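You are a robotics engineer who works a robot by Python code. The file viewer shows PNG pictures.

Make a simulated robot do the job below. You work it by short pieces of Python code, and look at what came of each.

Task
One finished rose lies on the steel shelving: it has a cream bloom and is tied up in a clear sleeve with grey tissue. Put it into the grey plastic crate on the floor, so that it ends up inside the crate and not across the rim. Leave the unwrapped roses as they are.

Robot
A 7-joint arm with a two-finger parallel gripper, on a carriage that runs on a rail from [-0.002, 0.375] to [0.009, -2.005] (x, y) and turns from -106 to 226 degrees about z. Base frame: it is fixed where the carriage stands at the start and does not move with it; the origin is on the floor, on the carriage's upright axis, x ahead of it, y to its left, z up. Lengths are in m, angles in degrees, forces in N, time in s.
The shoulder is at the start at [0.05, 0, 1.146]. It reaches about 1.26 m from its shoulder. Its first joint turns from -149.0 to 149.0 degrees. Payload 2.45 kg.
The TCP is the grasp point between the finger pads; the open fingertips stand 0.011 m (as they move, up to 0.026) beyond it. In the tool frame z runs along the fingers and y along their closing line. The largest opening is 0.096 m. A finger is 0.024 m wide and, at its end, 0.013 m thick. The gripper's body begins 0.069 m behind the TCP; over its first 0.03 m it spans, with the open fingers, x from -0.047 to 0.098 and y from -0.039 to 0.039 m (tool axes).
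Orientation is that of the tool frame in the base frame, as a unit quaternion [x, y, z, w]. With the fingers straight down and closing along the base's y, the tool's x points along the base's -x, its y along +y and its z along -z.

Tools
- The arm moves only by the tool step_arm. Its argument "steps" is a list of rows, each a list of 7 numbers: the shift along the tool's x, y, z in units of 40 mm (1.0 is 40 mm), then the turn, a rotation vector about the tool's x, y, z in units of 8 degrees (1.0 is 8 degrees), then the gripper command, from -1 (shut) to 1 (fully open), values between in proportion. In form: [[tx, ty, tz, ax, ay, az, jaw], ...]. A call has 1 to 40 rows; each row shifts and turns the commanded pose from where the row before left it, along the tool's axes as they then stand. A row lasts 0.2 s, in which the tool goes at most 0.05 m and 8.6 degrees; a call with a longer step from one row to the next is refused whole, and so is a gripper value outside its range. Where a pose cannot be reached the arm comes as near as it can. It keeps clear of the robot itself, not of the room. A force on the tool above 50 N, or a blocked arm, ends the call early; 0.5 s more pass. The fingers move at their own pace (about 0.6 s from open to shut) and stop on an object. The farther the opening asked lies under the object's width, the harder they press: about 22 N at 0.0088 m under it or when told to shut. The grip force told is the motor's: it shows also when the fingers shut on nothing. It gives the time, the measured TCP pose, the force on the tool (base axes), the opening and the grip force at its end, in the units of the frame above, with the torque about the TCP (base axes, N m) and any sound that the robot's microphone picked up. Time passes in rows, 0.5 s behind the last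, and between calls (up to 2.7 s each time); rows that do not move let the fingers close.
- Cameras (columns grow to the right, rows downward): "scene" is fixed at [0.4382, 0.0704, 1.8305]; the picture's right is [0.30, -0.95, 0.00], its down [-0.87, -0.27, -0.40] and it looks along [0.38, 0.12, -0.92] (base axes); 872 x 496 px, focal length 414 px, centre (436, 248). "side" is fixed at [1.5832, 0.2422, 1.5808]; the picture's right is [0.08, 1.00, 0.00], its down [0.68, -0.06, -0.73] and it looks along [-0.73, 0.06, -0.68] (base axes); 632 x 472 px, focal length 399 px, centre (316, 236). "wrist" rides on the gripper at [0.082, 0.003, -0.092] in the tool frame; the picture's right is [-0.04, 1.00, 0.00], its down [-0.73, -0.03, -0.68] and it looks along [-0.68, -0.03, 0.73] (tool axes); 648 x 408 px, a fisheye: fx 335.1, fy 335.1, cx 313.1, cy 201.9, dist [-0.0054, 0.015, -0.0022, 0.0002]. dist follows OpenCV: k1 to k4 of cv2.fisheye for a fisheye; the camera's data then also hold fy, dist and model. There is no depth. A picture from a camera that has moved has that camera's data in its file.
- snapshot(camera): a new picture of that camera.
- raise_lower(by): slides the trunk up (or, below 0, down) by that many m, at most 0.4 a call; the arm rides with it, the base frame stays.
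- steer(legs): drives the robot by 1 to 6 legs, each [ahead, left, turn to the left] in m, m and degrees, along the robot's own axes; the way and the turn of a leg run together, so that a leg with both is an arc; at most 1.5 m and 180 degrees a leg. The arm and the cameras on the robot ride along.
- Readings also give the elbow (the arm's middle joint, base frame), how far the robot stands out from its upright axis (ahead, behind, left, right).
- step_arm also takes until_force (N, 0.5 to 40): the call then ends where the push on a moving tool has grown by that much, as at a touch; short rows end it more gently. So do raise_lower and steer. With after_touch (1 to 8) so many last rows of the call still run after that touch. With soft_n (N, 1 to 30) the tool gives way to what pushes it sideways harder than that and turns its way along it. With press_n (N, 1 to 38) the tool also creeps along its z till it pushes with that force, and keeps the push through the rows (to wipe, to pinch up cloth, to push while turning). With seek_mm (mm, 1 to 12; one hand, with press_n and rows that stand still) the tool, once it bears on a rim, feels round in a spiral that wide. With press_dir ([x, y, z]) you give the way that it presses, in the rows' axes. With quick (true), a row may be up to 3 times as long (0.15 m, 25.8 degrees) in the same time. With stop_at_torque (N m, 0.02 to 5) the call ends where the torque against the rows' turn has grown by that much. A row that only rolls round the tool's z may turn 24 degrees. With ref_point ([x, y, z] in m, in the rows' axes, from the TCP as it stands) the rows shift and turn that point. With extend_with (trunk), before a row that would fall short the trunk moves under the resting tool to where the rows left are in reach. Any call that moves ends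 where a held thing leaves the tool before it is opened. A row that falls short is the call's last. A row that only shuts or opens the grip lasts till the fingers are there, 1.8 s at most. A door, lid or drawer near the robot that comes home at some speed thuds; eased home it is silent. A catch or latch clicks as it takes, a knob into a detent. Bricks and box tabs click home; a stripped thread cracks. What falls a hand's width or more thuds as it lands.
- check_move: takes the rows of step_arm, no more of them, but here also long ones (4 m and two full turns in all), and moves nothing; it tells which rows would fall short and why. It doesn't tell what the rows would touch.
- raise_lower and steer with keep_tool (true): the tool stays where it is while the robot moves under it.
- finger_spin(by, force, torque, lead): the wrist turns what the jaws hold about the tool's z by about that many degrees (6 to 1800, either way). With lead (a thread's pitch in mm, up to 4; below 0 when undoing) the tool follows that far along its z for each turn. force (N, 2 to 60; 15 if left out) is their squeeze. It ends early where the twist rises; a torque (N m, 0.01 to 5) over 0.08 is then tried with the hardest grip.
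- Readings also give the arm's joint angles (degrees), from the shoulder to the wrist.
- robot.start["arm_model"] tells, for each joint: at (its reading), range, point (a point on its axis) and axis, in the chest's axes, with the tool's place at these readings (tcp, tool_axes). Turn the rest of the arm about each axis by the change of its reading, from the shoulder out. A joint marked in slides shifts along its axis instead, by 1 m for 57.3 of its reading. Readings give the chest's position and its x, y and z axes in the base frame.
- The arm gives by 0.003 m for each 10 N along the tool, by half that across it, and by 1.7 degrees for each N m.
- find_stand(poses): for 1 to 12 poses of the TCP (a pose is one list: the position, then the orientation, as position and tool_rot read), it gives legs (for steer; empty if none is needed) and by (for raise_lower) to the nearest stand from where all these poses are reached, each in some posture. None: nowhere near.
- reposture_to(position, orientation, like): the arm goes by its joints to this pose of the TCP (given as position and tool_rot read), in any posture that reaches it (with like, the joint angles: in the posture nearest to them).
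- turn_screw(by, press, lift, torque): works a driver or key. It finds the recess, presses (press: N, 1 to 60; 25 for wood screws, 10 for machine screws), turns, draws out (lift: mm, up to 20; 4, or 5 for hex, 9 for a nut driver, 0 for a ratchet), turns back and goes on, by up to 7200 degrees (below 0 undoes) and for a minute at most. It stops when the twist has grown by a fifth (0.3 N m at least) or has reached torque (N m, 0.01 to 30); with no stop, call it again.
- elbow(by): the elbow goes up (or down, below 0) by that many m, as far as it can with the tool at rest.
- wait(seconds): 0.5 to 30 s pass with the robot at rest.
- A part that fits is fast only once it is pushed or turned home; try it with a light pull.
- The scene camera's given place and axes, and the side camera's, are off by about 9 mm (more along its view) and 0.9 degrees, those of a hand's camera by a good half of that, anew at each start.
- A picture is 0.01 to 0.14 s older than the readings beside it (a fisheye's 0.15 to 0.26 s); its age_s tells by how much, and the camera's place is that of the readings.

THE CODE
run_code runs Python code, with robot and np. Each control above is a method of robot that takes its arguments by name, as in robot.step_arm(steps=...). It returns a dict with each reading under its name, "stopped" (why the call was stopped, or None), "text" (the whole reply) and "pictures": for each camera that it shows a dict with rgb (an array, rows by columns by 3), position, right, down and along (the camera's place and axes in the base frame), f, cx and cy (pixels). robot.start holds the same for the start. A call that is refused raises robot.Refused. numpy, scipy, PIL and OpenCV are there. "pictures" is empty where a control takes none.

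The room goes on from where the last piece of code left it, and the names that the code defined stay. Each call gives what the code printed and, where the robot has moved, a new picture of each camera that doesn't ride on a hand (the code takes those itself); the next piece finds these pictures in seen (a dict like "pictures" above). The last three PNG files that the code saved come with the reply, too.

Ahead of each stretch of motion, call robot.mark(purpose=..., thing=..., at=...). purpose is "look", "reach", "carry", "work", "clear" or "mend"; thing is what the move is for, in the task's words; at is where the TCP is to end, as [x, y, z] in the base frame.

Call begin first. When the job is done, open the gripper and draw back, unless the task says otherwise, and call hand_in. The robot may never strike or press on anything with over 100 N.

Request:
begin()

```text
The code runs in /workdir/runs/start0.
time_s: 0.0
position: [0.9227, -0.1612, 1.1509]
tool_rot: [0.0, 1.0, 0.0, 0.0]
ft_force: [-0.3, -1.0, 0.5]
wrist_torque: [-0.01, 0.0, -0.01]
finger_gap: 0.096
finger_force: 0.2
joint angles: [10.5, 104.0, 11.1, 15.0, 0.0, -104.0, -10.5]
elbow: [0.8278, -0.1436, 1.3439]
trunk travel left (down, up): [-0.651, 0.059]
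robot x, y, heading: [0.001, 0.0, 0.3]
stands out: [0.97, 0.267, 0.586, 2.215]
chest position: [0.0001, 0.0002, 1.1454]
chest axes: [[1.0, 0.0, 0.0], [0.0, 1.0, 0.0], [0.0, 0.0, 1.0]]
at 0 s; pictures: scene, side
```

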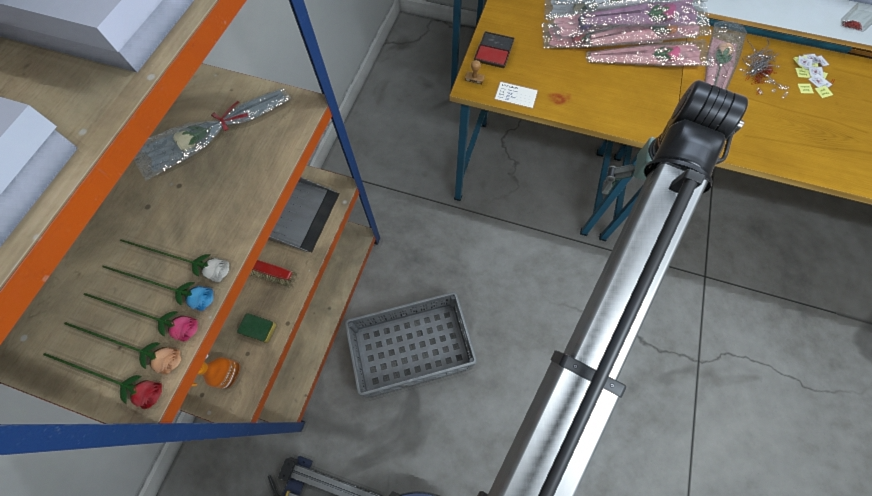

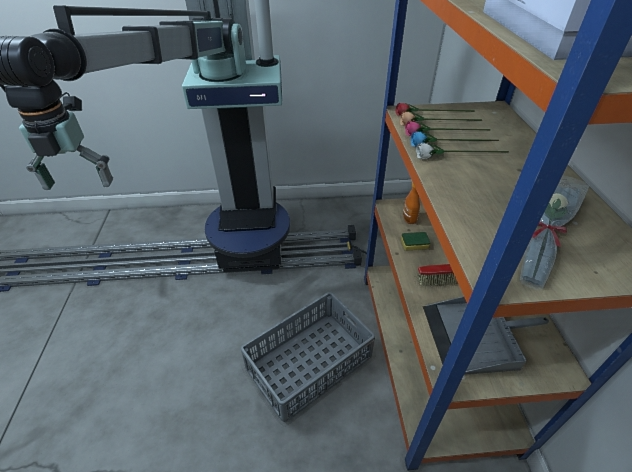

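```python
import pprint
s=robot.start
for k,v in s.items():
    if k!='pictures': print(k, ':', pprint.pformat(v,width=200,compact=True))
from PIL import Image
for n,p in s['pictures'].items():
    print(n,{k:v for k,v in p.items() if k!='rgb'})
    Image.fromarray(p['rgb']).save(f'{n}0.png')
im=Image.fromarray(s['pictures']['scene']['rgb']).crop((110,50,350,210)).resize((1200,800),Image.LANCZOS); im.save('c1.png')
im=Image.fromarray(s['pictures']['side']['rgb']).crop((470,150,632,330)).resize((972,1080),Image.LANCZOS); im.save('c2.png')
w=robot.snapshot(camera='wrist')
print(w.keys())
p=w['pictures']['wrist']; print({k:v for k,v in p.items() if k!='rgb'})
Image.fromarray(p['rgb']).save('w0.png')
```

```text
stopped : None
text : ('time_s: 0.0\n'
 'position: [0.9227, -0.1612, 1.1509]\n'
 'tool_rot: [0.0, 1.0, 0.0, 0.0]\n'
 'ft_force: [-0.3, -1.0, 0.5]\n'
 'wrist_torque: [-0.01, 0.0, -0.01]\n'
 'finger_gap: 0.096\n'
 'finger_force: 0.2\n'
 'joint angles: [10.5, 104.0, 11.1, 15.0, 0.0, -104.0, -10.5]\n'
 'elbow: [0.8278, -0.1436, 1.3439]\n'
 'trunk travel left (down, up): [-0.651, 0.059]\n'
 'robot x, y, heading: [0.001, 0.0, 0.3]\n'
 'stands out: [0.97, 0.267, 0.586, 2.215]\n'
 'chest position: [0.0001, 0.0002, 1.1454]\n'
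 'chest axes: [[1.0, 0.0, 0.0], [0.0, 1.0, 0.0], [0.0, 0.0, 1.0]]')
time_s : 0.0
position : [0.9227, -0.1612, 1.1509]
tool_rot : [0.0, 1.0, 0.0, 0.0]
ft_force : [-0.3, -1.0, 0.5]
wrist_torque : [-0.01, 0.0, -0.01]
finger_gap : 0.096
finger_force : 0.2
joint angles : [10.5, 104.0, 11.1, 15.0, 0.0, -104.0, -10.5]
elbow : [0.8278, -0.1436, 1.3439]
trunk travel left (down, up) : [-0.651, 0.059]
robot x, y, heading : [0.001, 0.0, 0.3]
stands out : [0.97, 0.267, 0.586, 2.215]
chest position : [0.0001, 0.0002, 1.1454]
chest axes : [[1.0, 0.0, 0.0], [0.0, 1.0, 0.0], [0.0, 0.0, 1.0]]
arm_model : {'at': [10.48, 104.03, 11.13, 14.95, -0.01, -104.02, -10.48],
 'axis': [[0.0, 0.0, -1.0], [-0.1819, -0.9833, 0.0], [0.954, -0.1765, 0.2424], [0.954, -0.1765, 0.2424], [0.954, -0.1765, 0.2424], [-0.1819, -0.9833, 0.0001], [0.0001, -0.0001, -1.0]],
 'point': [[0.05, 0.0, -0.13], [0.05, 0.0, 0.0], [0.5597, -0.0943, 0.1295], [0.8277, -0.1439, 0.1976], [0.8277, -0.1439, 0.1976], [0.9231, -0.1615, 0.2219], [0.9231, -0.1615, 0.1569]],
 'range': [[-147.0, 147.0], [38.0, 138.0], [0.0, 17.0], [0.0, 17.0], [-164.0, 164.0], [-115.0, 115.0], [-172.0, 172.0]],
 'slides': [False, False, True, True, False, False, False],
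 'tcp': [0.9231, -0.1615, 0.0053],
 'tool_axes': [[-1.0, 0.0, -0.0001], [0.0, 1.0, -0.0001], [0.0001, -0.0001, -1.0]]}
scene {'position': array([0.4382, 0.0704, 1.8305]), 'right': array([ 0.2981, -0.9545,  0.    ]), 'down': array([-0.8743, -0.2731, -0.4013]), 'along': array([ 0.383 ,  0.1196, -0.916 ]), 'f': 414.0, 'cx': 436.0, 'cy': 248.0, 'age_s': 0.036}
wrist {'position': array([ 0.8407, -0.1594,  1.2429]), 'right': array([ 0.0402,  0.9992, -0.0012]), 'down': array([ 0.7338, -0.0286,  0.6787]), 'along': array([ 0.6782, -0.0281, -0.7344]), 'f': 335.1, 'cx': 313.1, 'cy': 201.9, 'fy': 335.1, 'dist': array([-0.0054,  0.015 , -0.0022,  0.0002]), 'model': 'fisheye', 'age_s': 0.219}
side {'position': array([1.5832, 0.2422, 1.5808]), 'right': array([0.0808, 0.9967, 0.    ]), 'down': array([ 0.6825, -0.0553, -0.7288]), 'along': array([-0.7264,  0.0589, -0.6847]), 'f': 399.2, 'cx': 316.0, 'cy': 236.0, 'age_s': 0.027}
dict_keys(['stopped', 'text', 'taken', 'pictures'])
{'position': array([ 0.8407, -0.1594,  1.2429]), 'right': array([ 0.0402,  0.9992, -0.0012]), 'down': array([ 0.7338, -0.0286,  0.6787]), 'along': array([ 0.6782, -0.0281, -0.7344]), 'f': 335.1, 'cx': 313.1, 'cy': 201.9, 'fy': 335.1, 'dist': array([-0.0054,  0.015 , -0.0022,  0.0002]), 'model': 'fisheye', 'age_s': 0.219}
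at 0 s; pictures: c1.png, c2.png, w0.png
```

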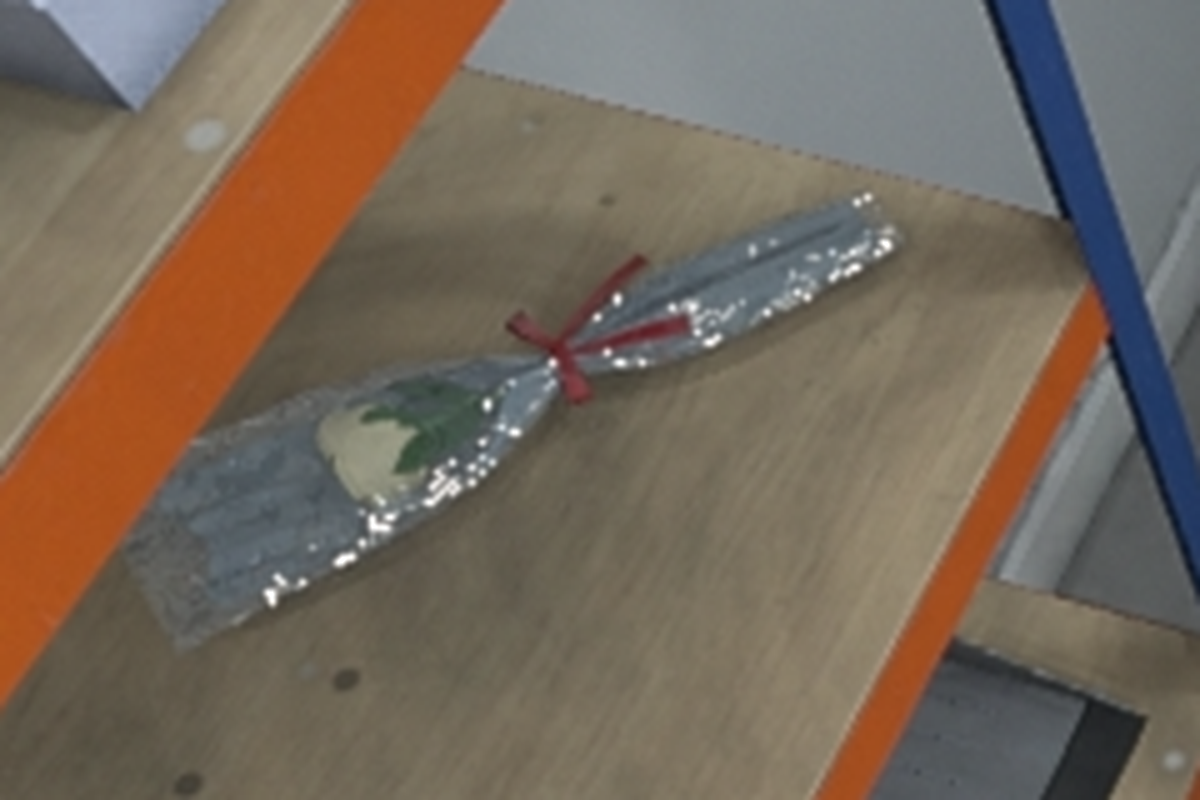

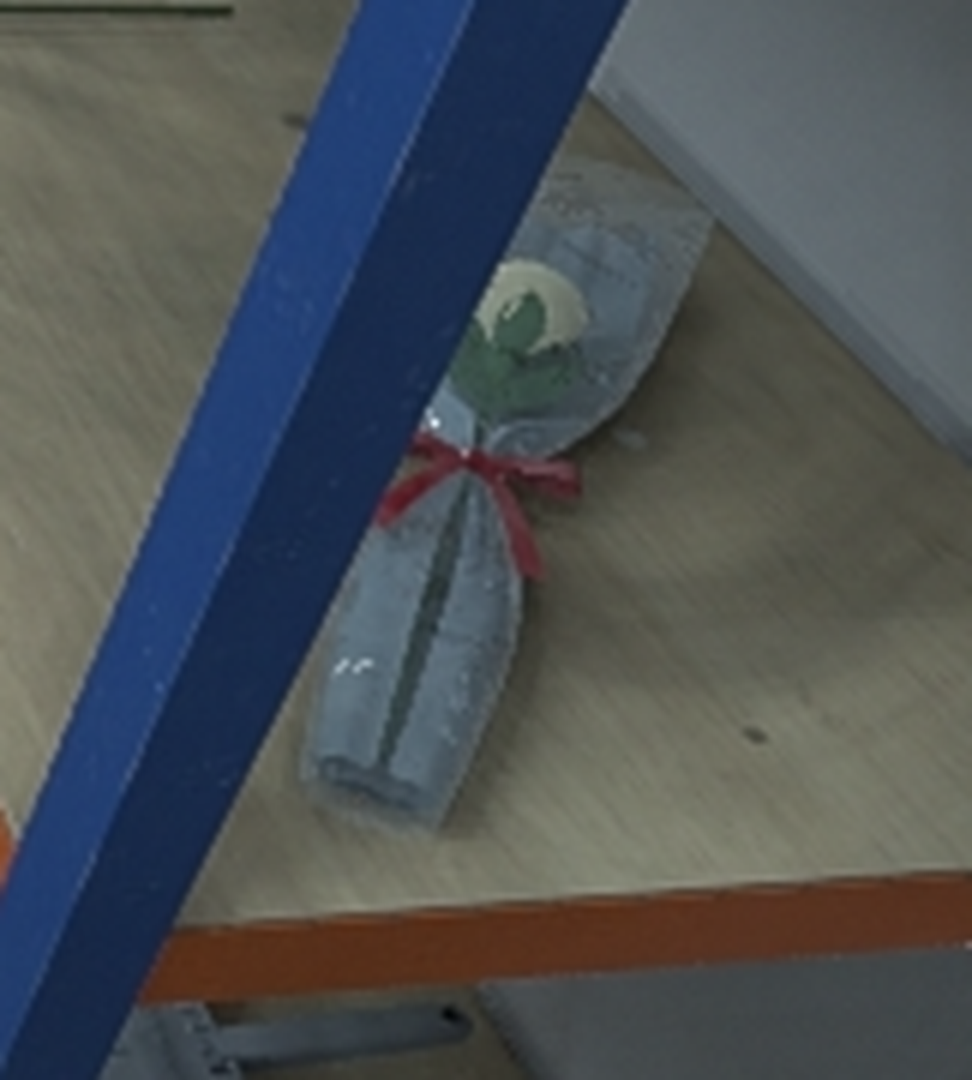

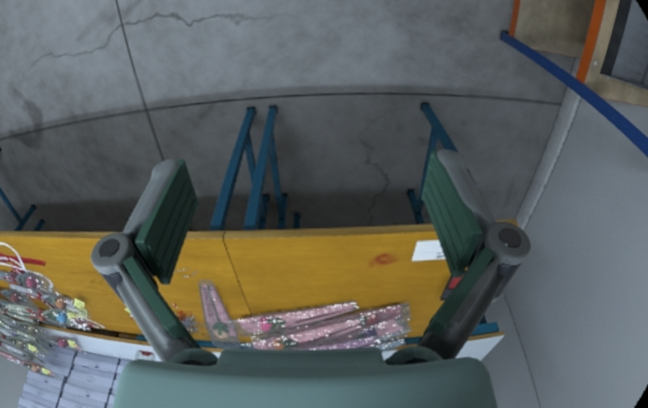

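```python
S=s['pictures']['scene']; D=s['pictures']['side']; W0=p
import cv2
def ray(c,u,v):
    if c.get('model')=='fisheye':
        K=np.array([[c['f'],0,c['cx']],[0,c['fy'],c['cy']],[0,0,1]])
        x,y=cv2.fisheye.undistortPoints(np.array([[[u,v]]],float),K,np.array(c['dist'],float))[0,0]
    else:
        x,y=(u-c['cx'])/c['f'],(v-c['cy'])/c['f']
    d=np.array(c['along'])+x*np.array(c['right'])+y*np.array(c['down'])
    return np.array(c['position']),d/np.linalg.norm(d)
def tri(*obs):
    A=np.zeros((3,3));b=np.zeros(3);rs=[]
    for c,u,v in obs:
        o,d=ray(c,u,v);M=np.eye(3)-np.outer(d,d);A+=M;b+=M@o;rs.append((o,M))
    P=np.linalg.solve(A,b)
    return P.round(4),[round(float(np.linalg.norm(M@(P-o))),4) for o,M in rs]
def onz(c,u,v,z):
    o,d=ray(c,u,v);return (o+d*(z-o[2])/d[2]).round(4)
def proj(c,P):
    q=np.array(P)-np.array(c['position']);x,y,z=q@c['right'],q@c['down'],q@c['along']
    if c.get('model')=='fisheye':
        r=np.hypot(x,y);th=np.arctan2(r,z);k=c['dist'];td=th*(1+k[0]*th**2+k[1]*th**4+k[2]*th**6+k[3]*th**8)
        return np.array([c['cx']+c['f']*td*x/r,c['cy']+c['fy']*td*y/r])
    return np.array([c['cx']+c['f']*x/z,c['cy']+c['f']*y/z])
from PIL import ImageDraw
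def crop(c,box,k,name,grid=20):
    im=Image.fromarray(c['rgb']).crop(box).resize(((box[2]-box[0])*k,(box[3]-box[1])*k),Image.BICUBIC)
    d=ImageDraw.Draw(im)
    for u in range((box[0]//grid+1)*grid,box[2],grid):
        X=(u-box[0]+.5)*k;d.line([(X,0),(X,10)],fill='yellow');d.text((X+2,10),str(u),fill='yellow')
    for v in range((box[1]//grid+1)*grid,box[3],grid):
        Y=(v-box[1]+.5)*k;d.line([(0,Y),(10,Y)],fill='yellow');d.text((12,Y-4),str(v),fill='yellow')
    im.save(name)
print('knot',tri((S,110+560/5-.5,50+352/5-.5),(D,470+470/6-.5,150+460/6-.5)))
print('bloom',tri((S,110+370/5-.5,50+450/5-.5),(D,470+530/6-.5,150+310/6-.5)))
print('tail L',tri((S,110+905/5-.5,50+240/5-.5),(D,470+300/6-.5,150+790/6-.5)))
print('tail R',tri((S,110+868/5-.5,50+192/5-.5),(D,470+440/6-.5,150+835/6-.5)))
print('knothole',tri((S,110+607/5-.5,50+200/5-.5),(D,470+755/6-.5,150+735/6-.5)))
print('white',tri((S,217,269),(D,424,151)))
print('red',tri((S,147,394),(D,402,108)))
crop(S,(330,275,490,410),7,'c1.png'); crop(D,(230,280,390,430),7,'c2.png'); crop(D,(350,0,632,330),4,'c3.png')
```

```text
knot (array([0.9666, 0.8092, 0.9912]), [0.0013, 0.0013])
bloom (array([0.8846, 0.8736, 0.9909]), [0.0018, 0.0018])
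tail L (array([1.1015, 0.6869, 0.9733]), [0.0005, 0.0005])
tail R (array([1.1255, 0.7207, 0.9751]), [0.0006, 0.0006])
knothole (array([1.0841, 0.8595, 0.9658]), [0.0011, 0.0011])
white (array([0.6046, 0.633 , 0.9703]), [0.0013, 0.0013])
red (array([0.3295, 0.634 , 0.9702]), [0.0022, 0.0022])
at 0 s; pictures: c1.png, c2.png, c3.png
```

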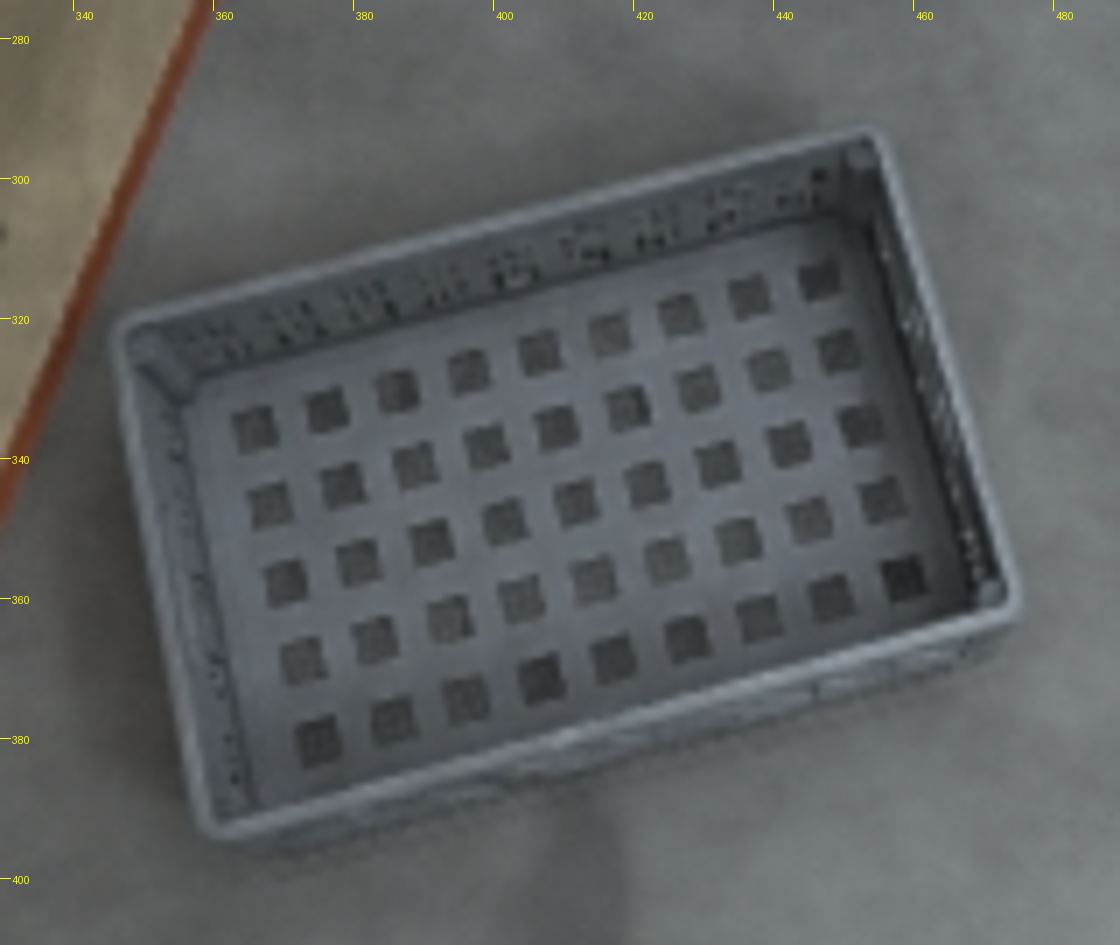

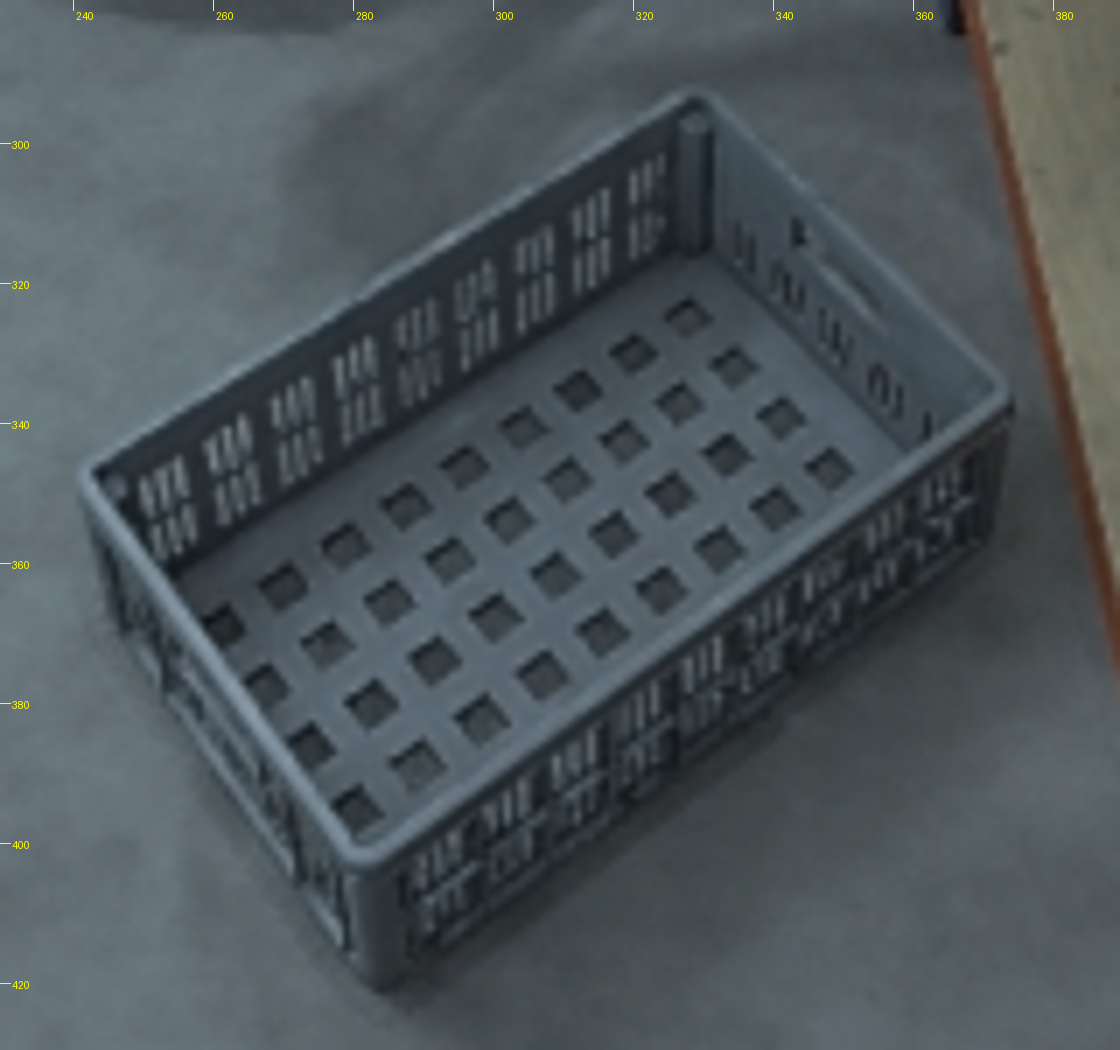

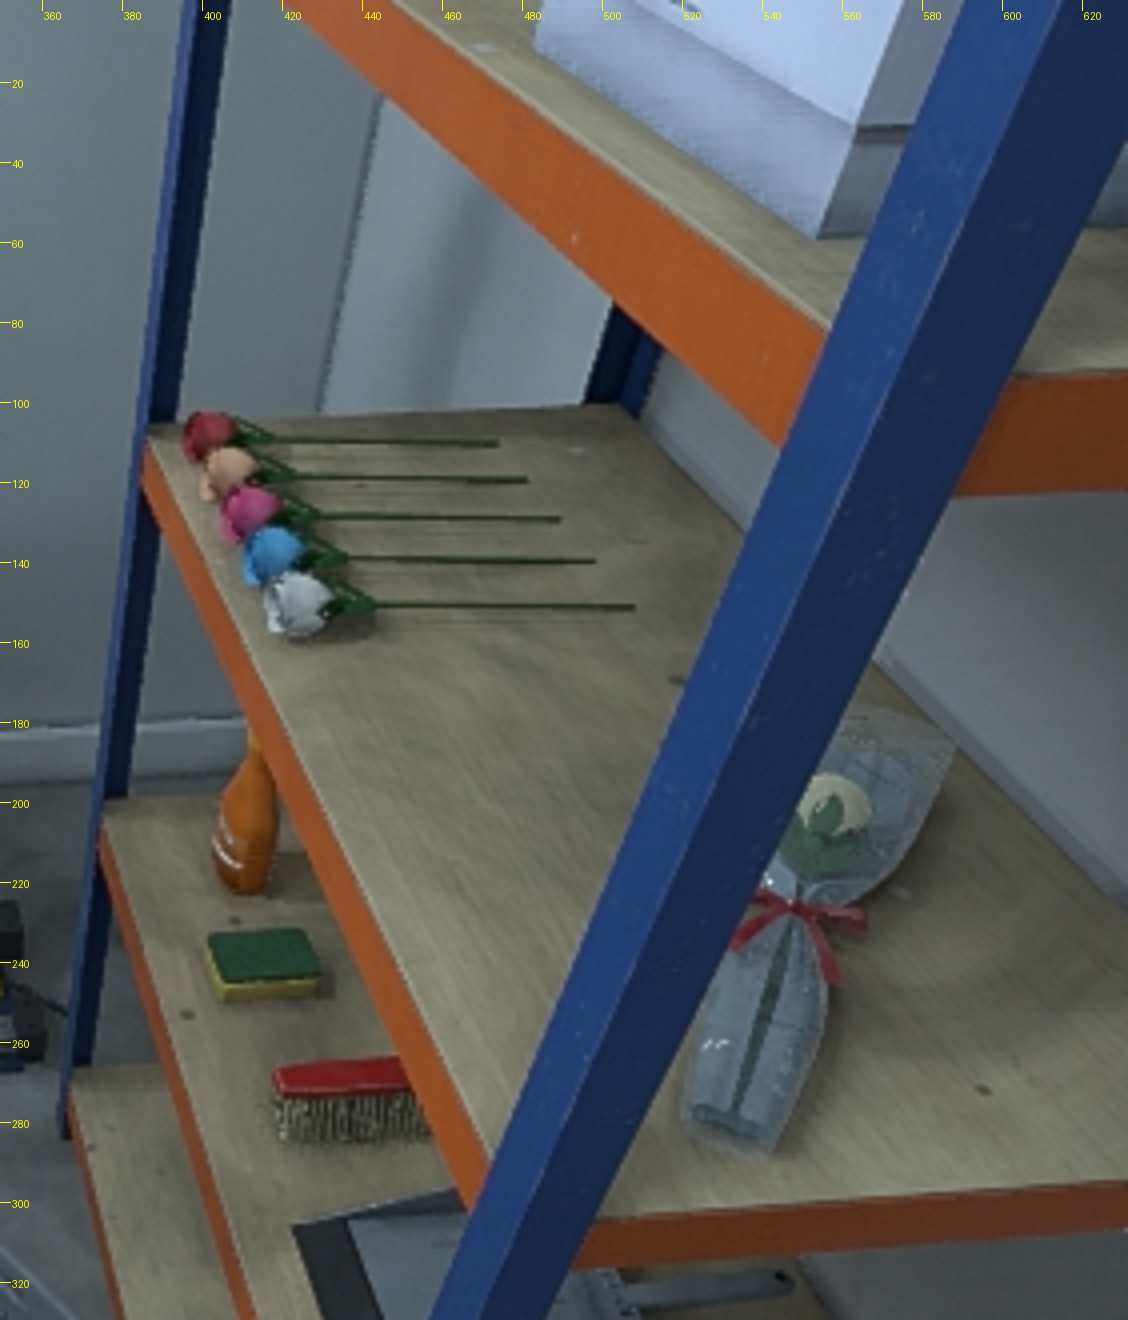

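```python
def cs(x,y): return (S,330+x/7-.5,275+y/7-.5)
def cd(x,y): return (D,230+x/7-.5,280+y/7-.5)
cr=[tri(cs(118,325),cd(1006,390)),tri(cs(875,130),cd(362,858)),tri(cs(1015,610),cd(85,478)),tri(cs(210,832),cd(697,92))]
for c in cr: print('rim',c)
print('holes',tri(cs(318,742),cd(686,316)),tri(cs(905,578),cd(222,626)),tri(cs(268,505),cd(829,469)),tri(cs(840,352),cd(355,808)))
R=np.array([c[0] for c in cr]);print(R.mean(0),[np.linalg.norm(R[i]-R[(i+1)%4]) for i in range(4)], np.degrees(np.arctan2(*(R[1]-R[0]+R[2]-R[3])[[1,0]])))
def d3(x,y): return (D,350+x/4-.5,y/4-.5)
def s1(x,y): return (S,110+x/5-.5,50+y/5-.5)
print('upright foot far',tri((S,377,242),(D,411,468),(W0,503,35)))
print('upright foot near',tri((S,303,427),(D,366,282)))
print('box corner',tri(s1(135,110),d3(818,238)))
print('knot2',tri(s1(345,680),d3(678,680)))
print('white stem end',tri((S,120,239.5),d3(635,607)),'red stem end',tri((S,43,353.5),d3(498,443)))
for z in (0.95,0.96):
  print('front edge',z,onz(*s1(1085,290),z),onz(*s1(815,790),z),onz(S,172,423,z),onz(*d3(148,437),z),onz(*d3(492,1160),z))
  print('far edge',onz(*s1(465,68),z),onz(*s1(1060,215),z),onz(*d3(595,1220),z),onz(*d3(1128,1180),z))
  print('back edge',onz(*d3(640,420),z),onz(*d3(1128,910),z))
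def ony(c,u,v,y):
    o,d=ray(c,u,v);return (o+d*(y-o[1])/d[1]).round(4)
for y in (0.58,0.59,0.6):
  print('upper beam',y,'top',ony(*d3(390,0),y),ony(*d3(830,330),y),ony(*s1(355,0),y),ony(*s1(0,480),y),'bottom',ony(*d3(300,22),y),ony(*d3(783,450),y),ony(*s1(503,0),y),ony(*s1(0,710),y))
print('sleeve',onz(*s1(180,648),.975),onz(*s1(120,550),.975),onz(*d3(958,742),.975),onz(*d3(860,705),.975))
crop(S,(0,0,440,496),2,'c1.png',40); crop(D,(0,0,300,280),4,'c2.png'); crop(S,(560,60,780,300),4,'c3.png')
```

```text
rim (array([0.7109, 0.5378, 0.1933]), [0.0056, 0.0056])
rim (array([0.9517, 0.1608, 0.1901]), [0.0098, 0.0098])
rim (array([0.7125, 0.008 , 0.1731]), [0.009, 0.009])
rim (array([0.4705, 0.3868, 0.1808]), [0.0041, 0.0041])
holes (array([0.5394, 0.3737, 0.0356]), [0.006, 0.006]) (array([0.7339, 0.0717, 0.0349]), [0.01, 0.01]) (array([0.6603, 0.4513, 0.0382]), [0.0055, 0.0055]) (array([0.854 , 0.149 , 0.0389]), [0.0103, 0.0103])
[0.7114   0.27335  0.184325] [np.float64(0.44735207611008126), np.float64(0.28434746350196266), np.float64(0.44956949407182867), np.float64(0.2841644066381291)] -57.429831056090364
upright foot far (array([ 1.1356,  0.6061, -0.016 ]), [0.0207, 0.016, 0.0208])
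upright foot near (array([0.2859, 0.5941, 0.0136]), [0.0095, 0.0095])
box corner (array([0.8334, 0.7529, 1.2959]), [0.0111, 0.0111])
knot2 (array([0.7637, 0.8227, 0.9955]), [0.0119, 0.0119])
white stem end (array([0.6047, 0.8899, 0.9582]), [0.0006, 0.0006]) red stem end (array([0.3328, 0.8903, 0.9557]), [0.0011, 0.0011])
front edge 0.95 [1.1167 0.5951 0.95  ] [0.7905 0.5959 0.95  ] [0.2949 0.5674 0.95  ] [0.2869 0.5943 0.95  ] [1.0968 0.5988 0.95  ]
far edge [1.1616 1.0025 0.95  ] [1.1618 0.6298 0.95  ] [1.1373 0.6352 0.95  ] [1.1349 0.9105 0.95  ]
back edge [0.2892 1.037  0.95  ] [0.9433 1.0425 0.95  ]
front edge 0.96 [1.1089 0.5892 0.96  ] [0.7865 0.5899 0.96  ] [0.2965 0.5618 0.96  ] [0.3074 0.5888 0.96  ] [1.1045 0.5931 0.96  ]
far edge [1.1534 0.9919 0.96  ] [1.1536 0.6234 0.96  ] [1.1444 0.6289 0.96  ] [1.142  0.8999 0.96  ]
back edge [0.3098 1.0244 0.96  ] [0.9534 1.0298 0.96  ]
upper beam 0.58 top [0.6924 0.58   1.3768] [1.1171 0.58   1.3809] [0.8134 0.58   1.3913] [0.6357 0.58   1.3878] bottom [0.5567 0.58   1.3353] [1.1185 0.58   1.342 ] [0.8607 0.58   1.3525] [0.5879 0.58   1.348 ]
upper beam 0.59 top [0.666  0.59   1.3707] [1.1033 0.59   1.375 ] [0.8208 0.59   1.3827] [0.6396 0.59   1.3791] bottom [0.5264 0.59   1.328 ] [1.1048 0.59   1.335 ] [0.869  0.59   1.3431] [0.5908 0.59   1.3385]
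upper beam 0.6 top [0.6397 0.6    1.3647] [1.0895 0.6    1.3691] [0.8282 0.6    1.3741] [0.6435 0.6    1.3704] bottom [0.496  0.6    1.3207] [1.091  0.6    1.3279] [0.8773 0.6    1.3337] [0.5938 0.6    1.3291]
sleeve [0.7599 0.9114 0.975 ] [0.801  0.9725 0.975 ] [0.8067 1.0077 0.975 ] [0.7619 0.9671 0.975 ]
at 0 s; pictures: c1.png, c2.png, c3.png
```

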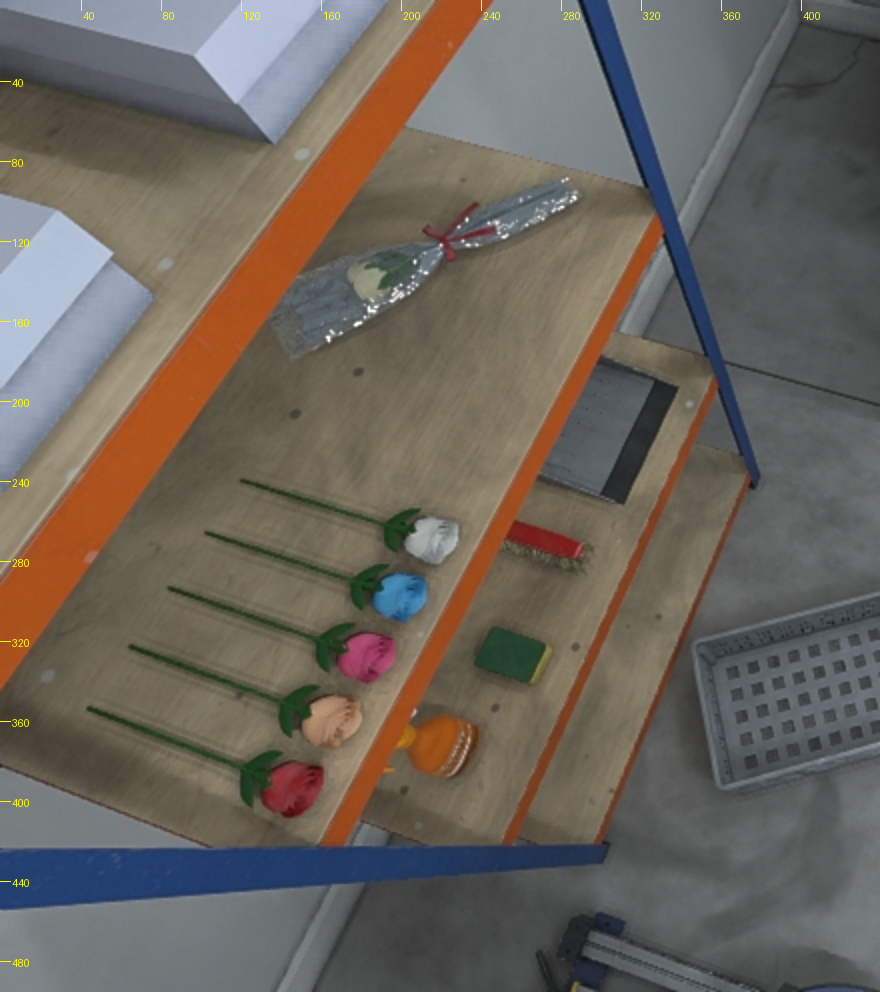

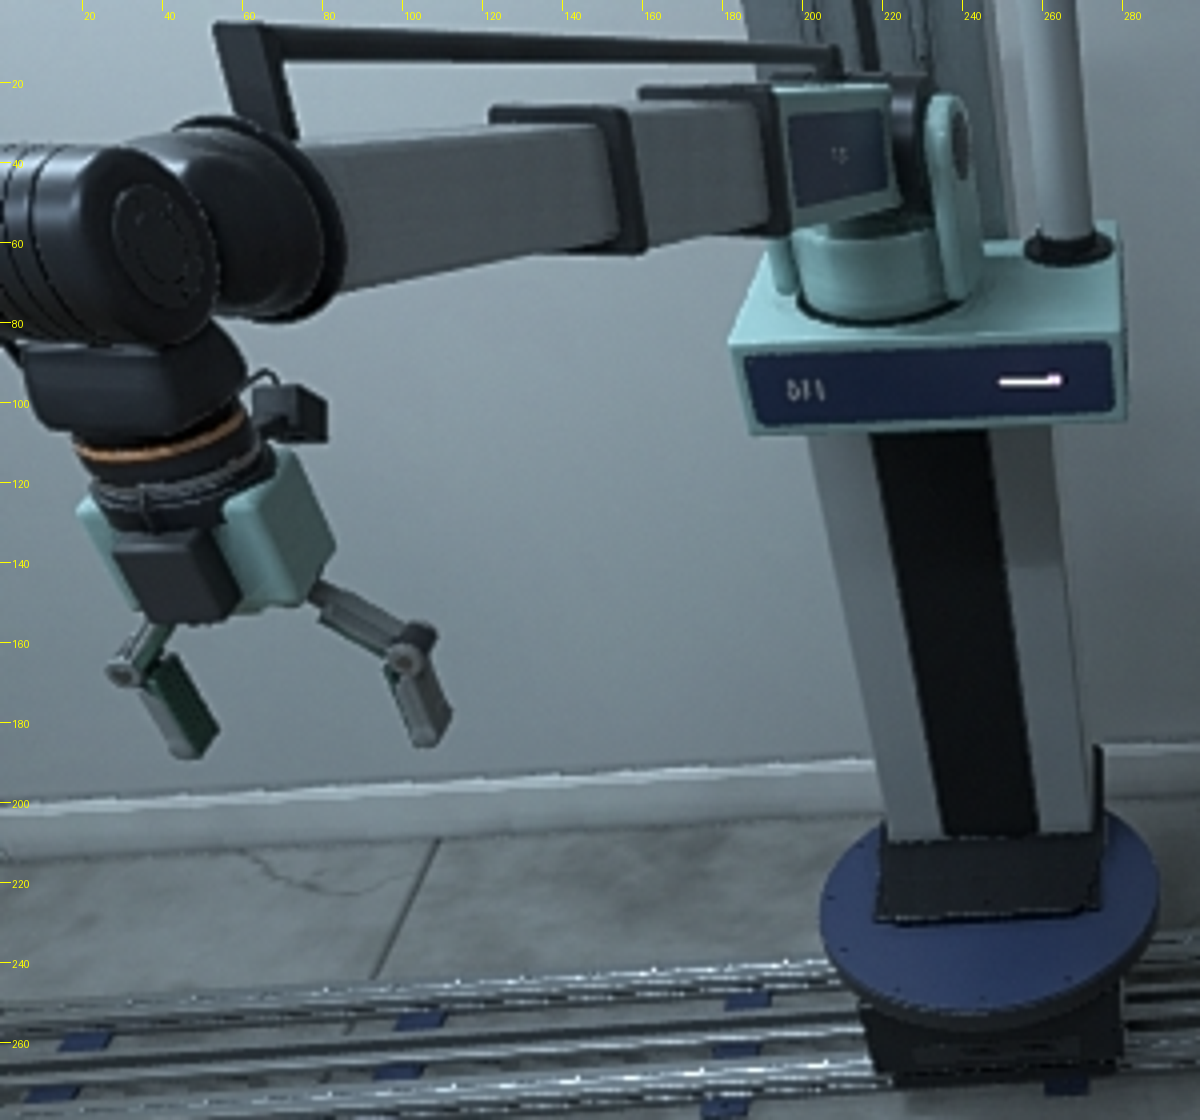

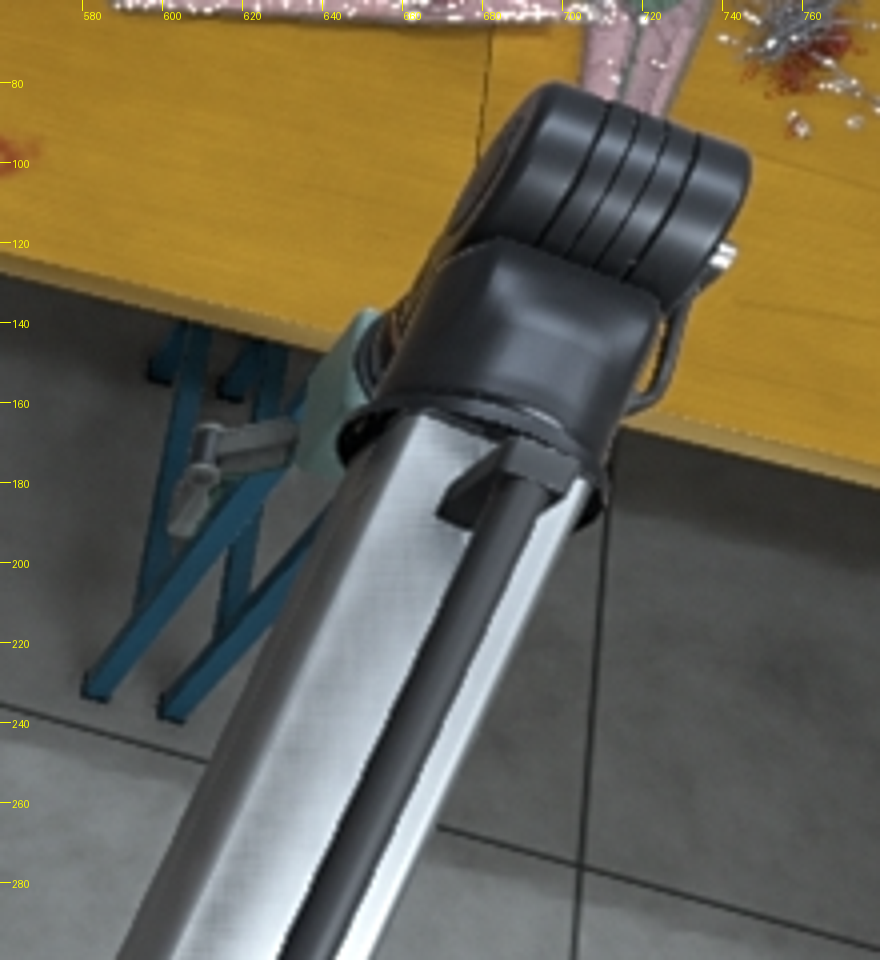

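```python
crop(W0,(380,0,648,330),4,'c1.png'); crop(S,(340,0,640,280),4,'c2.png'); crop(W0,(100,0,400,380),3,'c3.png')
```

```text
at 0 s; pictures: c1.png, c2.png, c3.png
```

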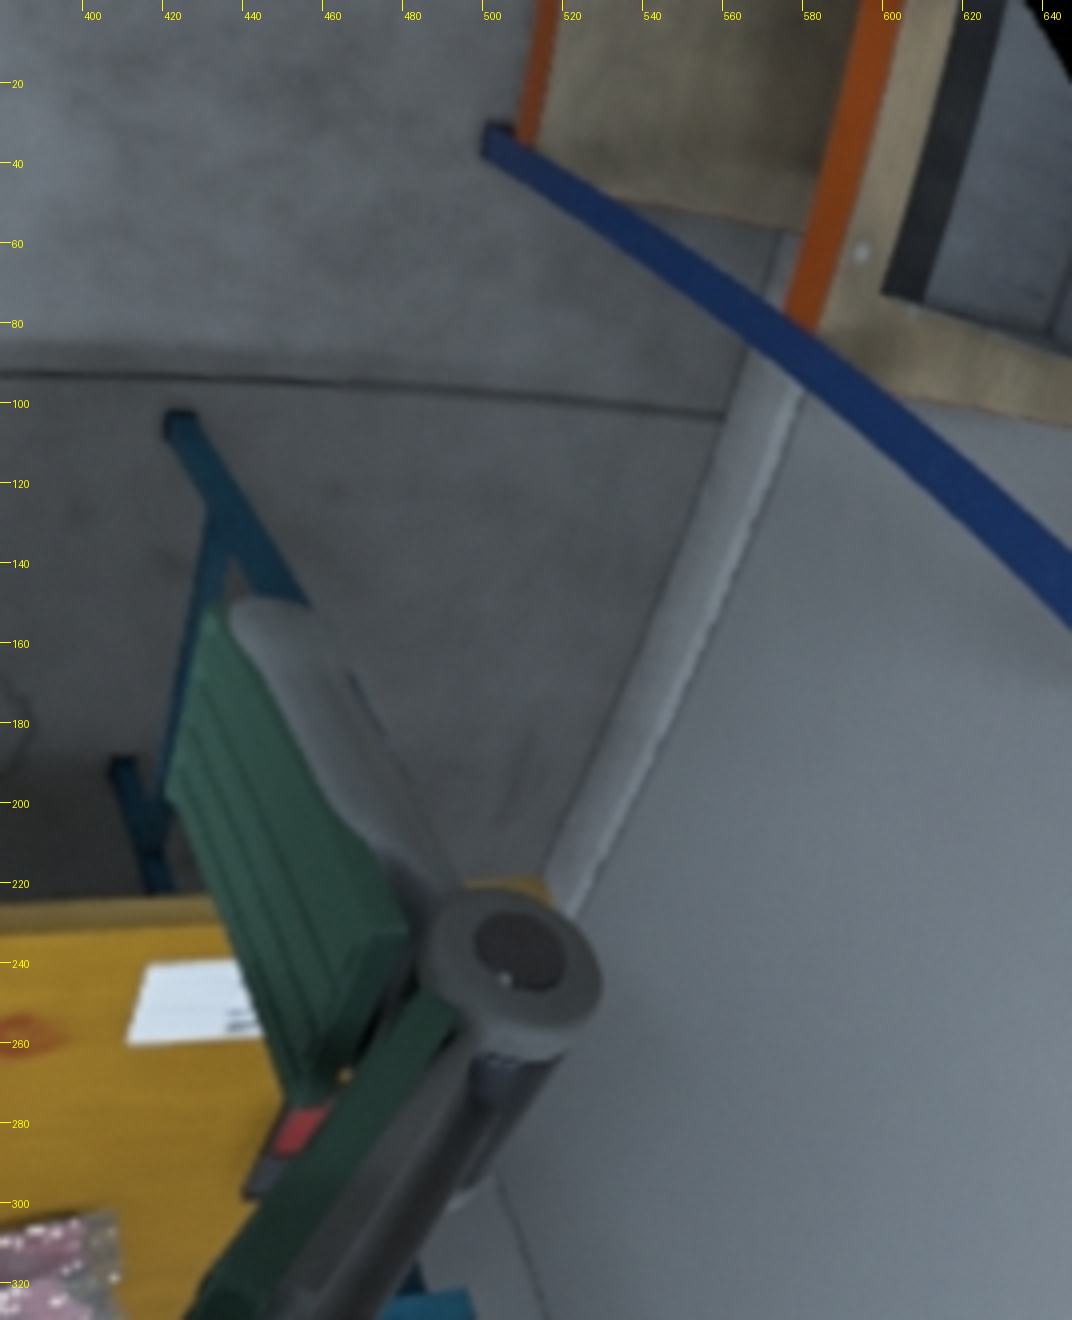

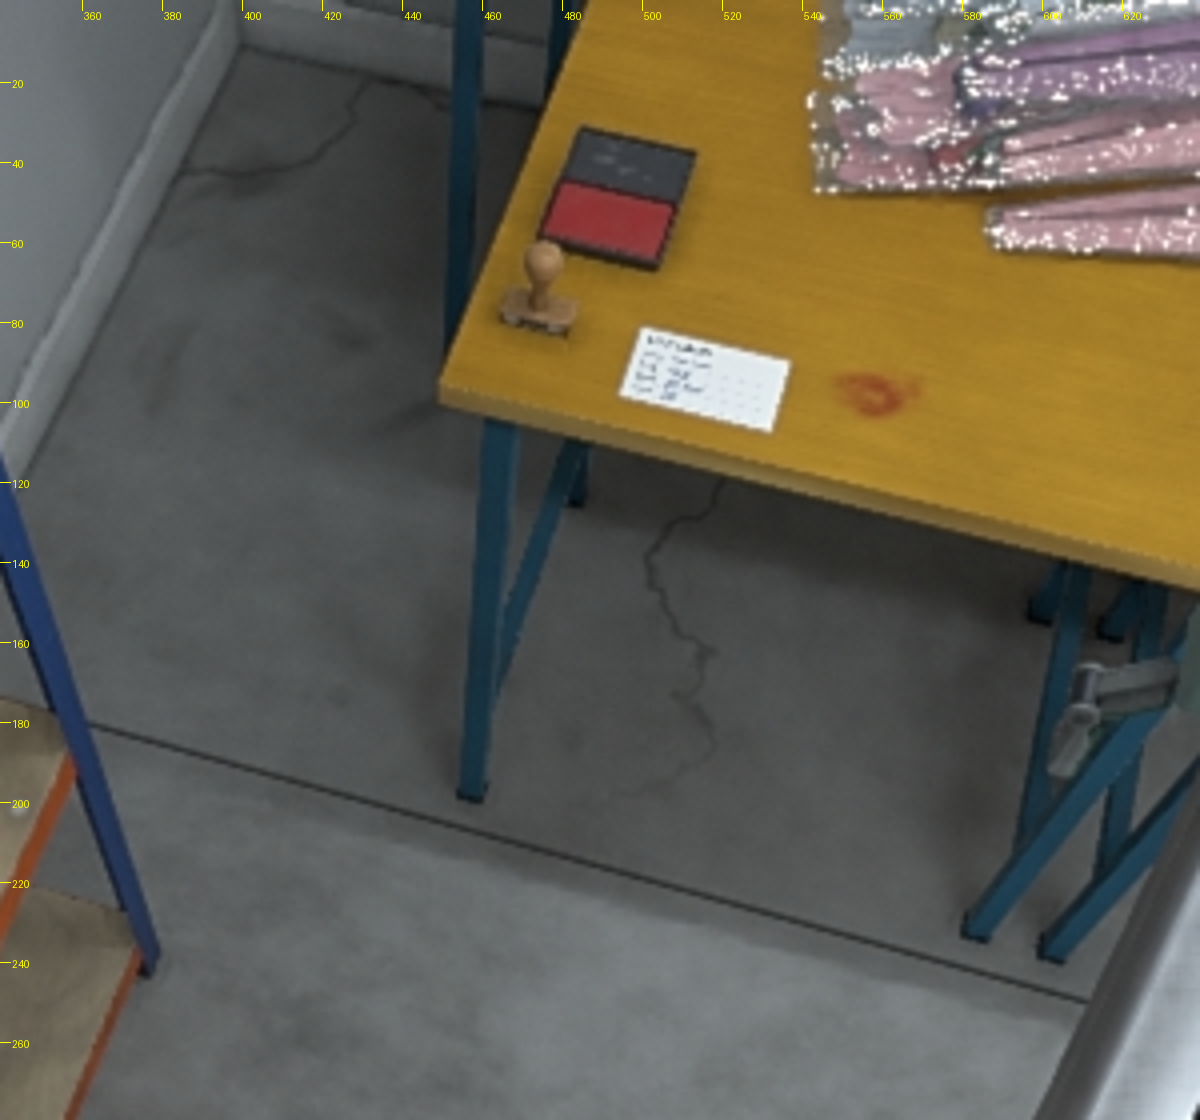

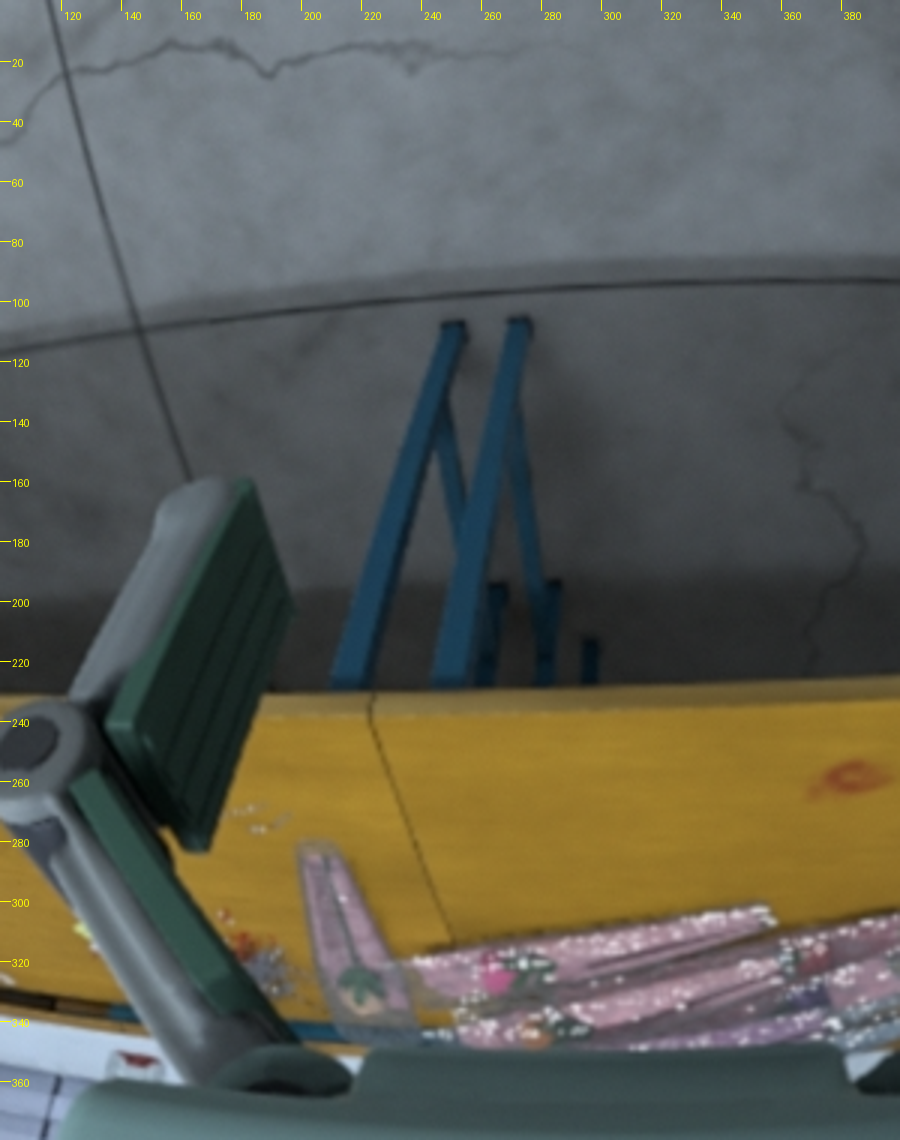

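```python
crop(D,(0,0,130,200),6,'c1.png',10); crop(S,(230,380,680,496),3,'c2.png'); crop(D,(340,190,632,472),4,'c3.png')
```

```text
at 0 s; pictures: c1.png, c2.png, c3.png
```

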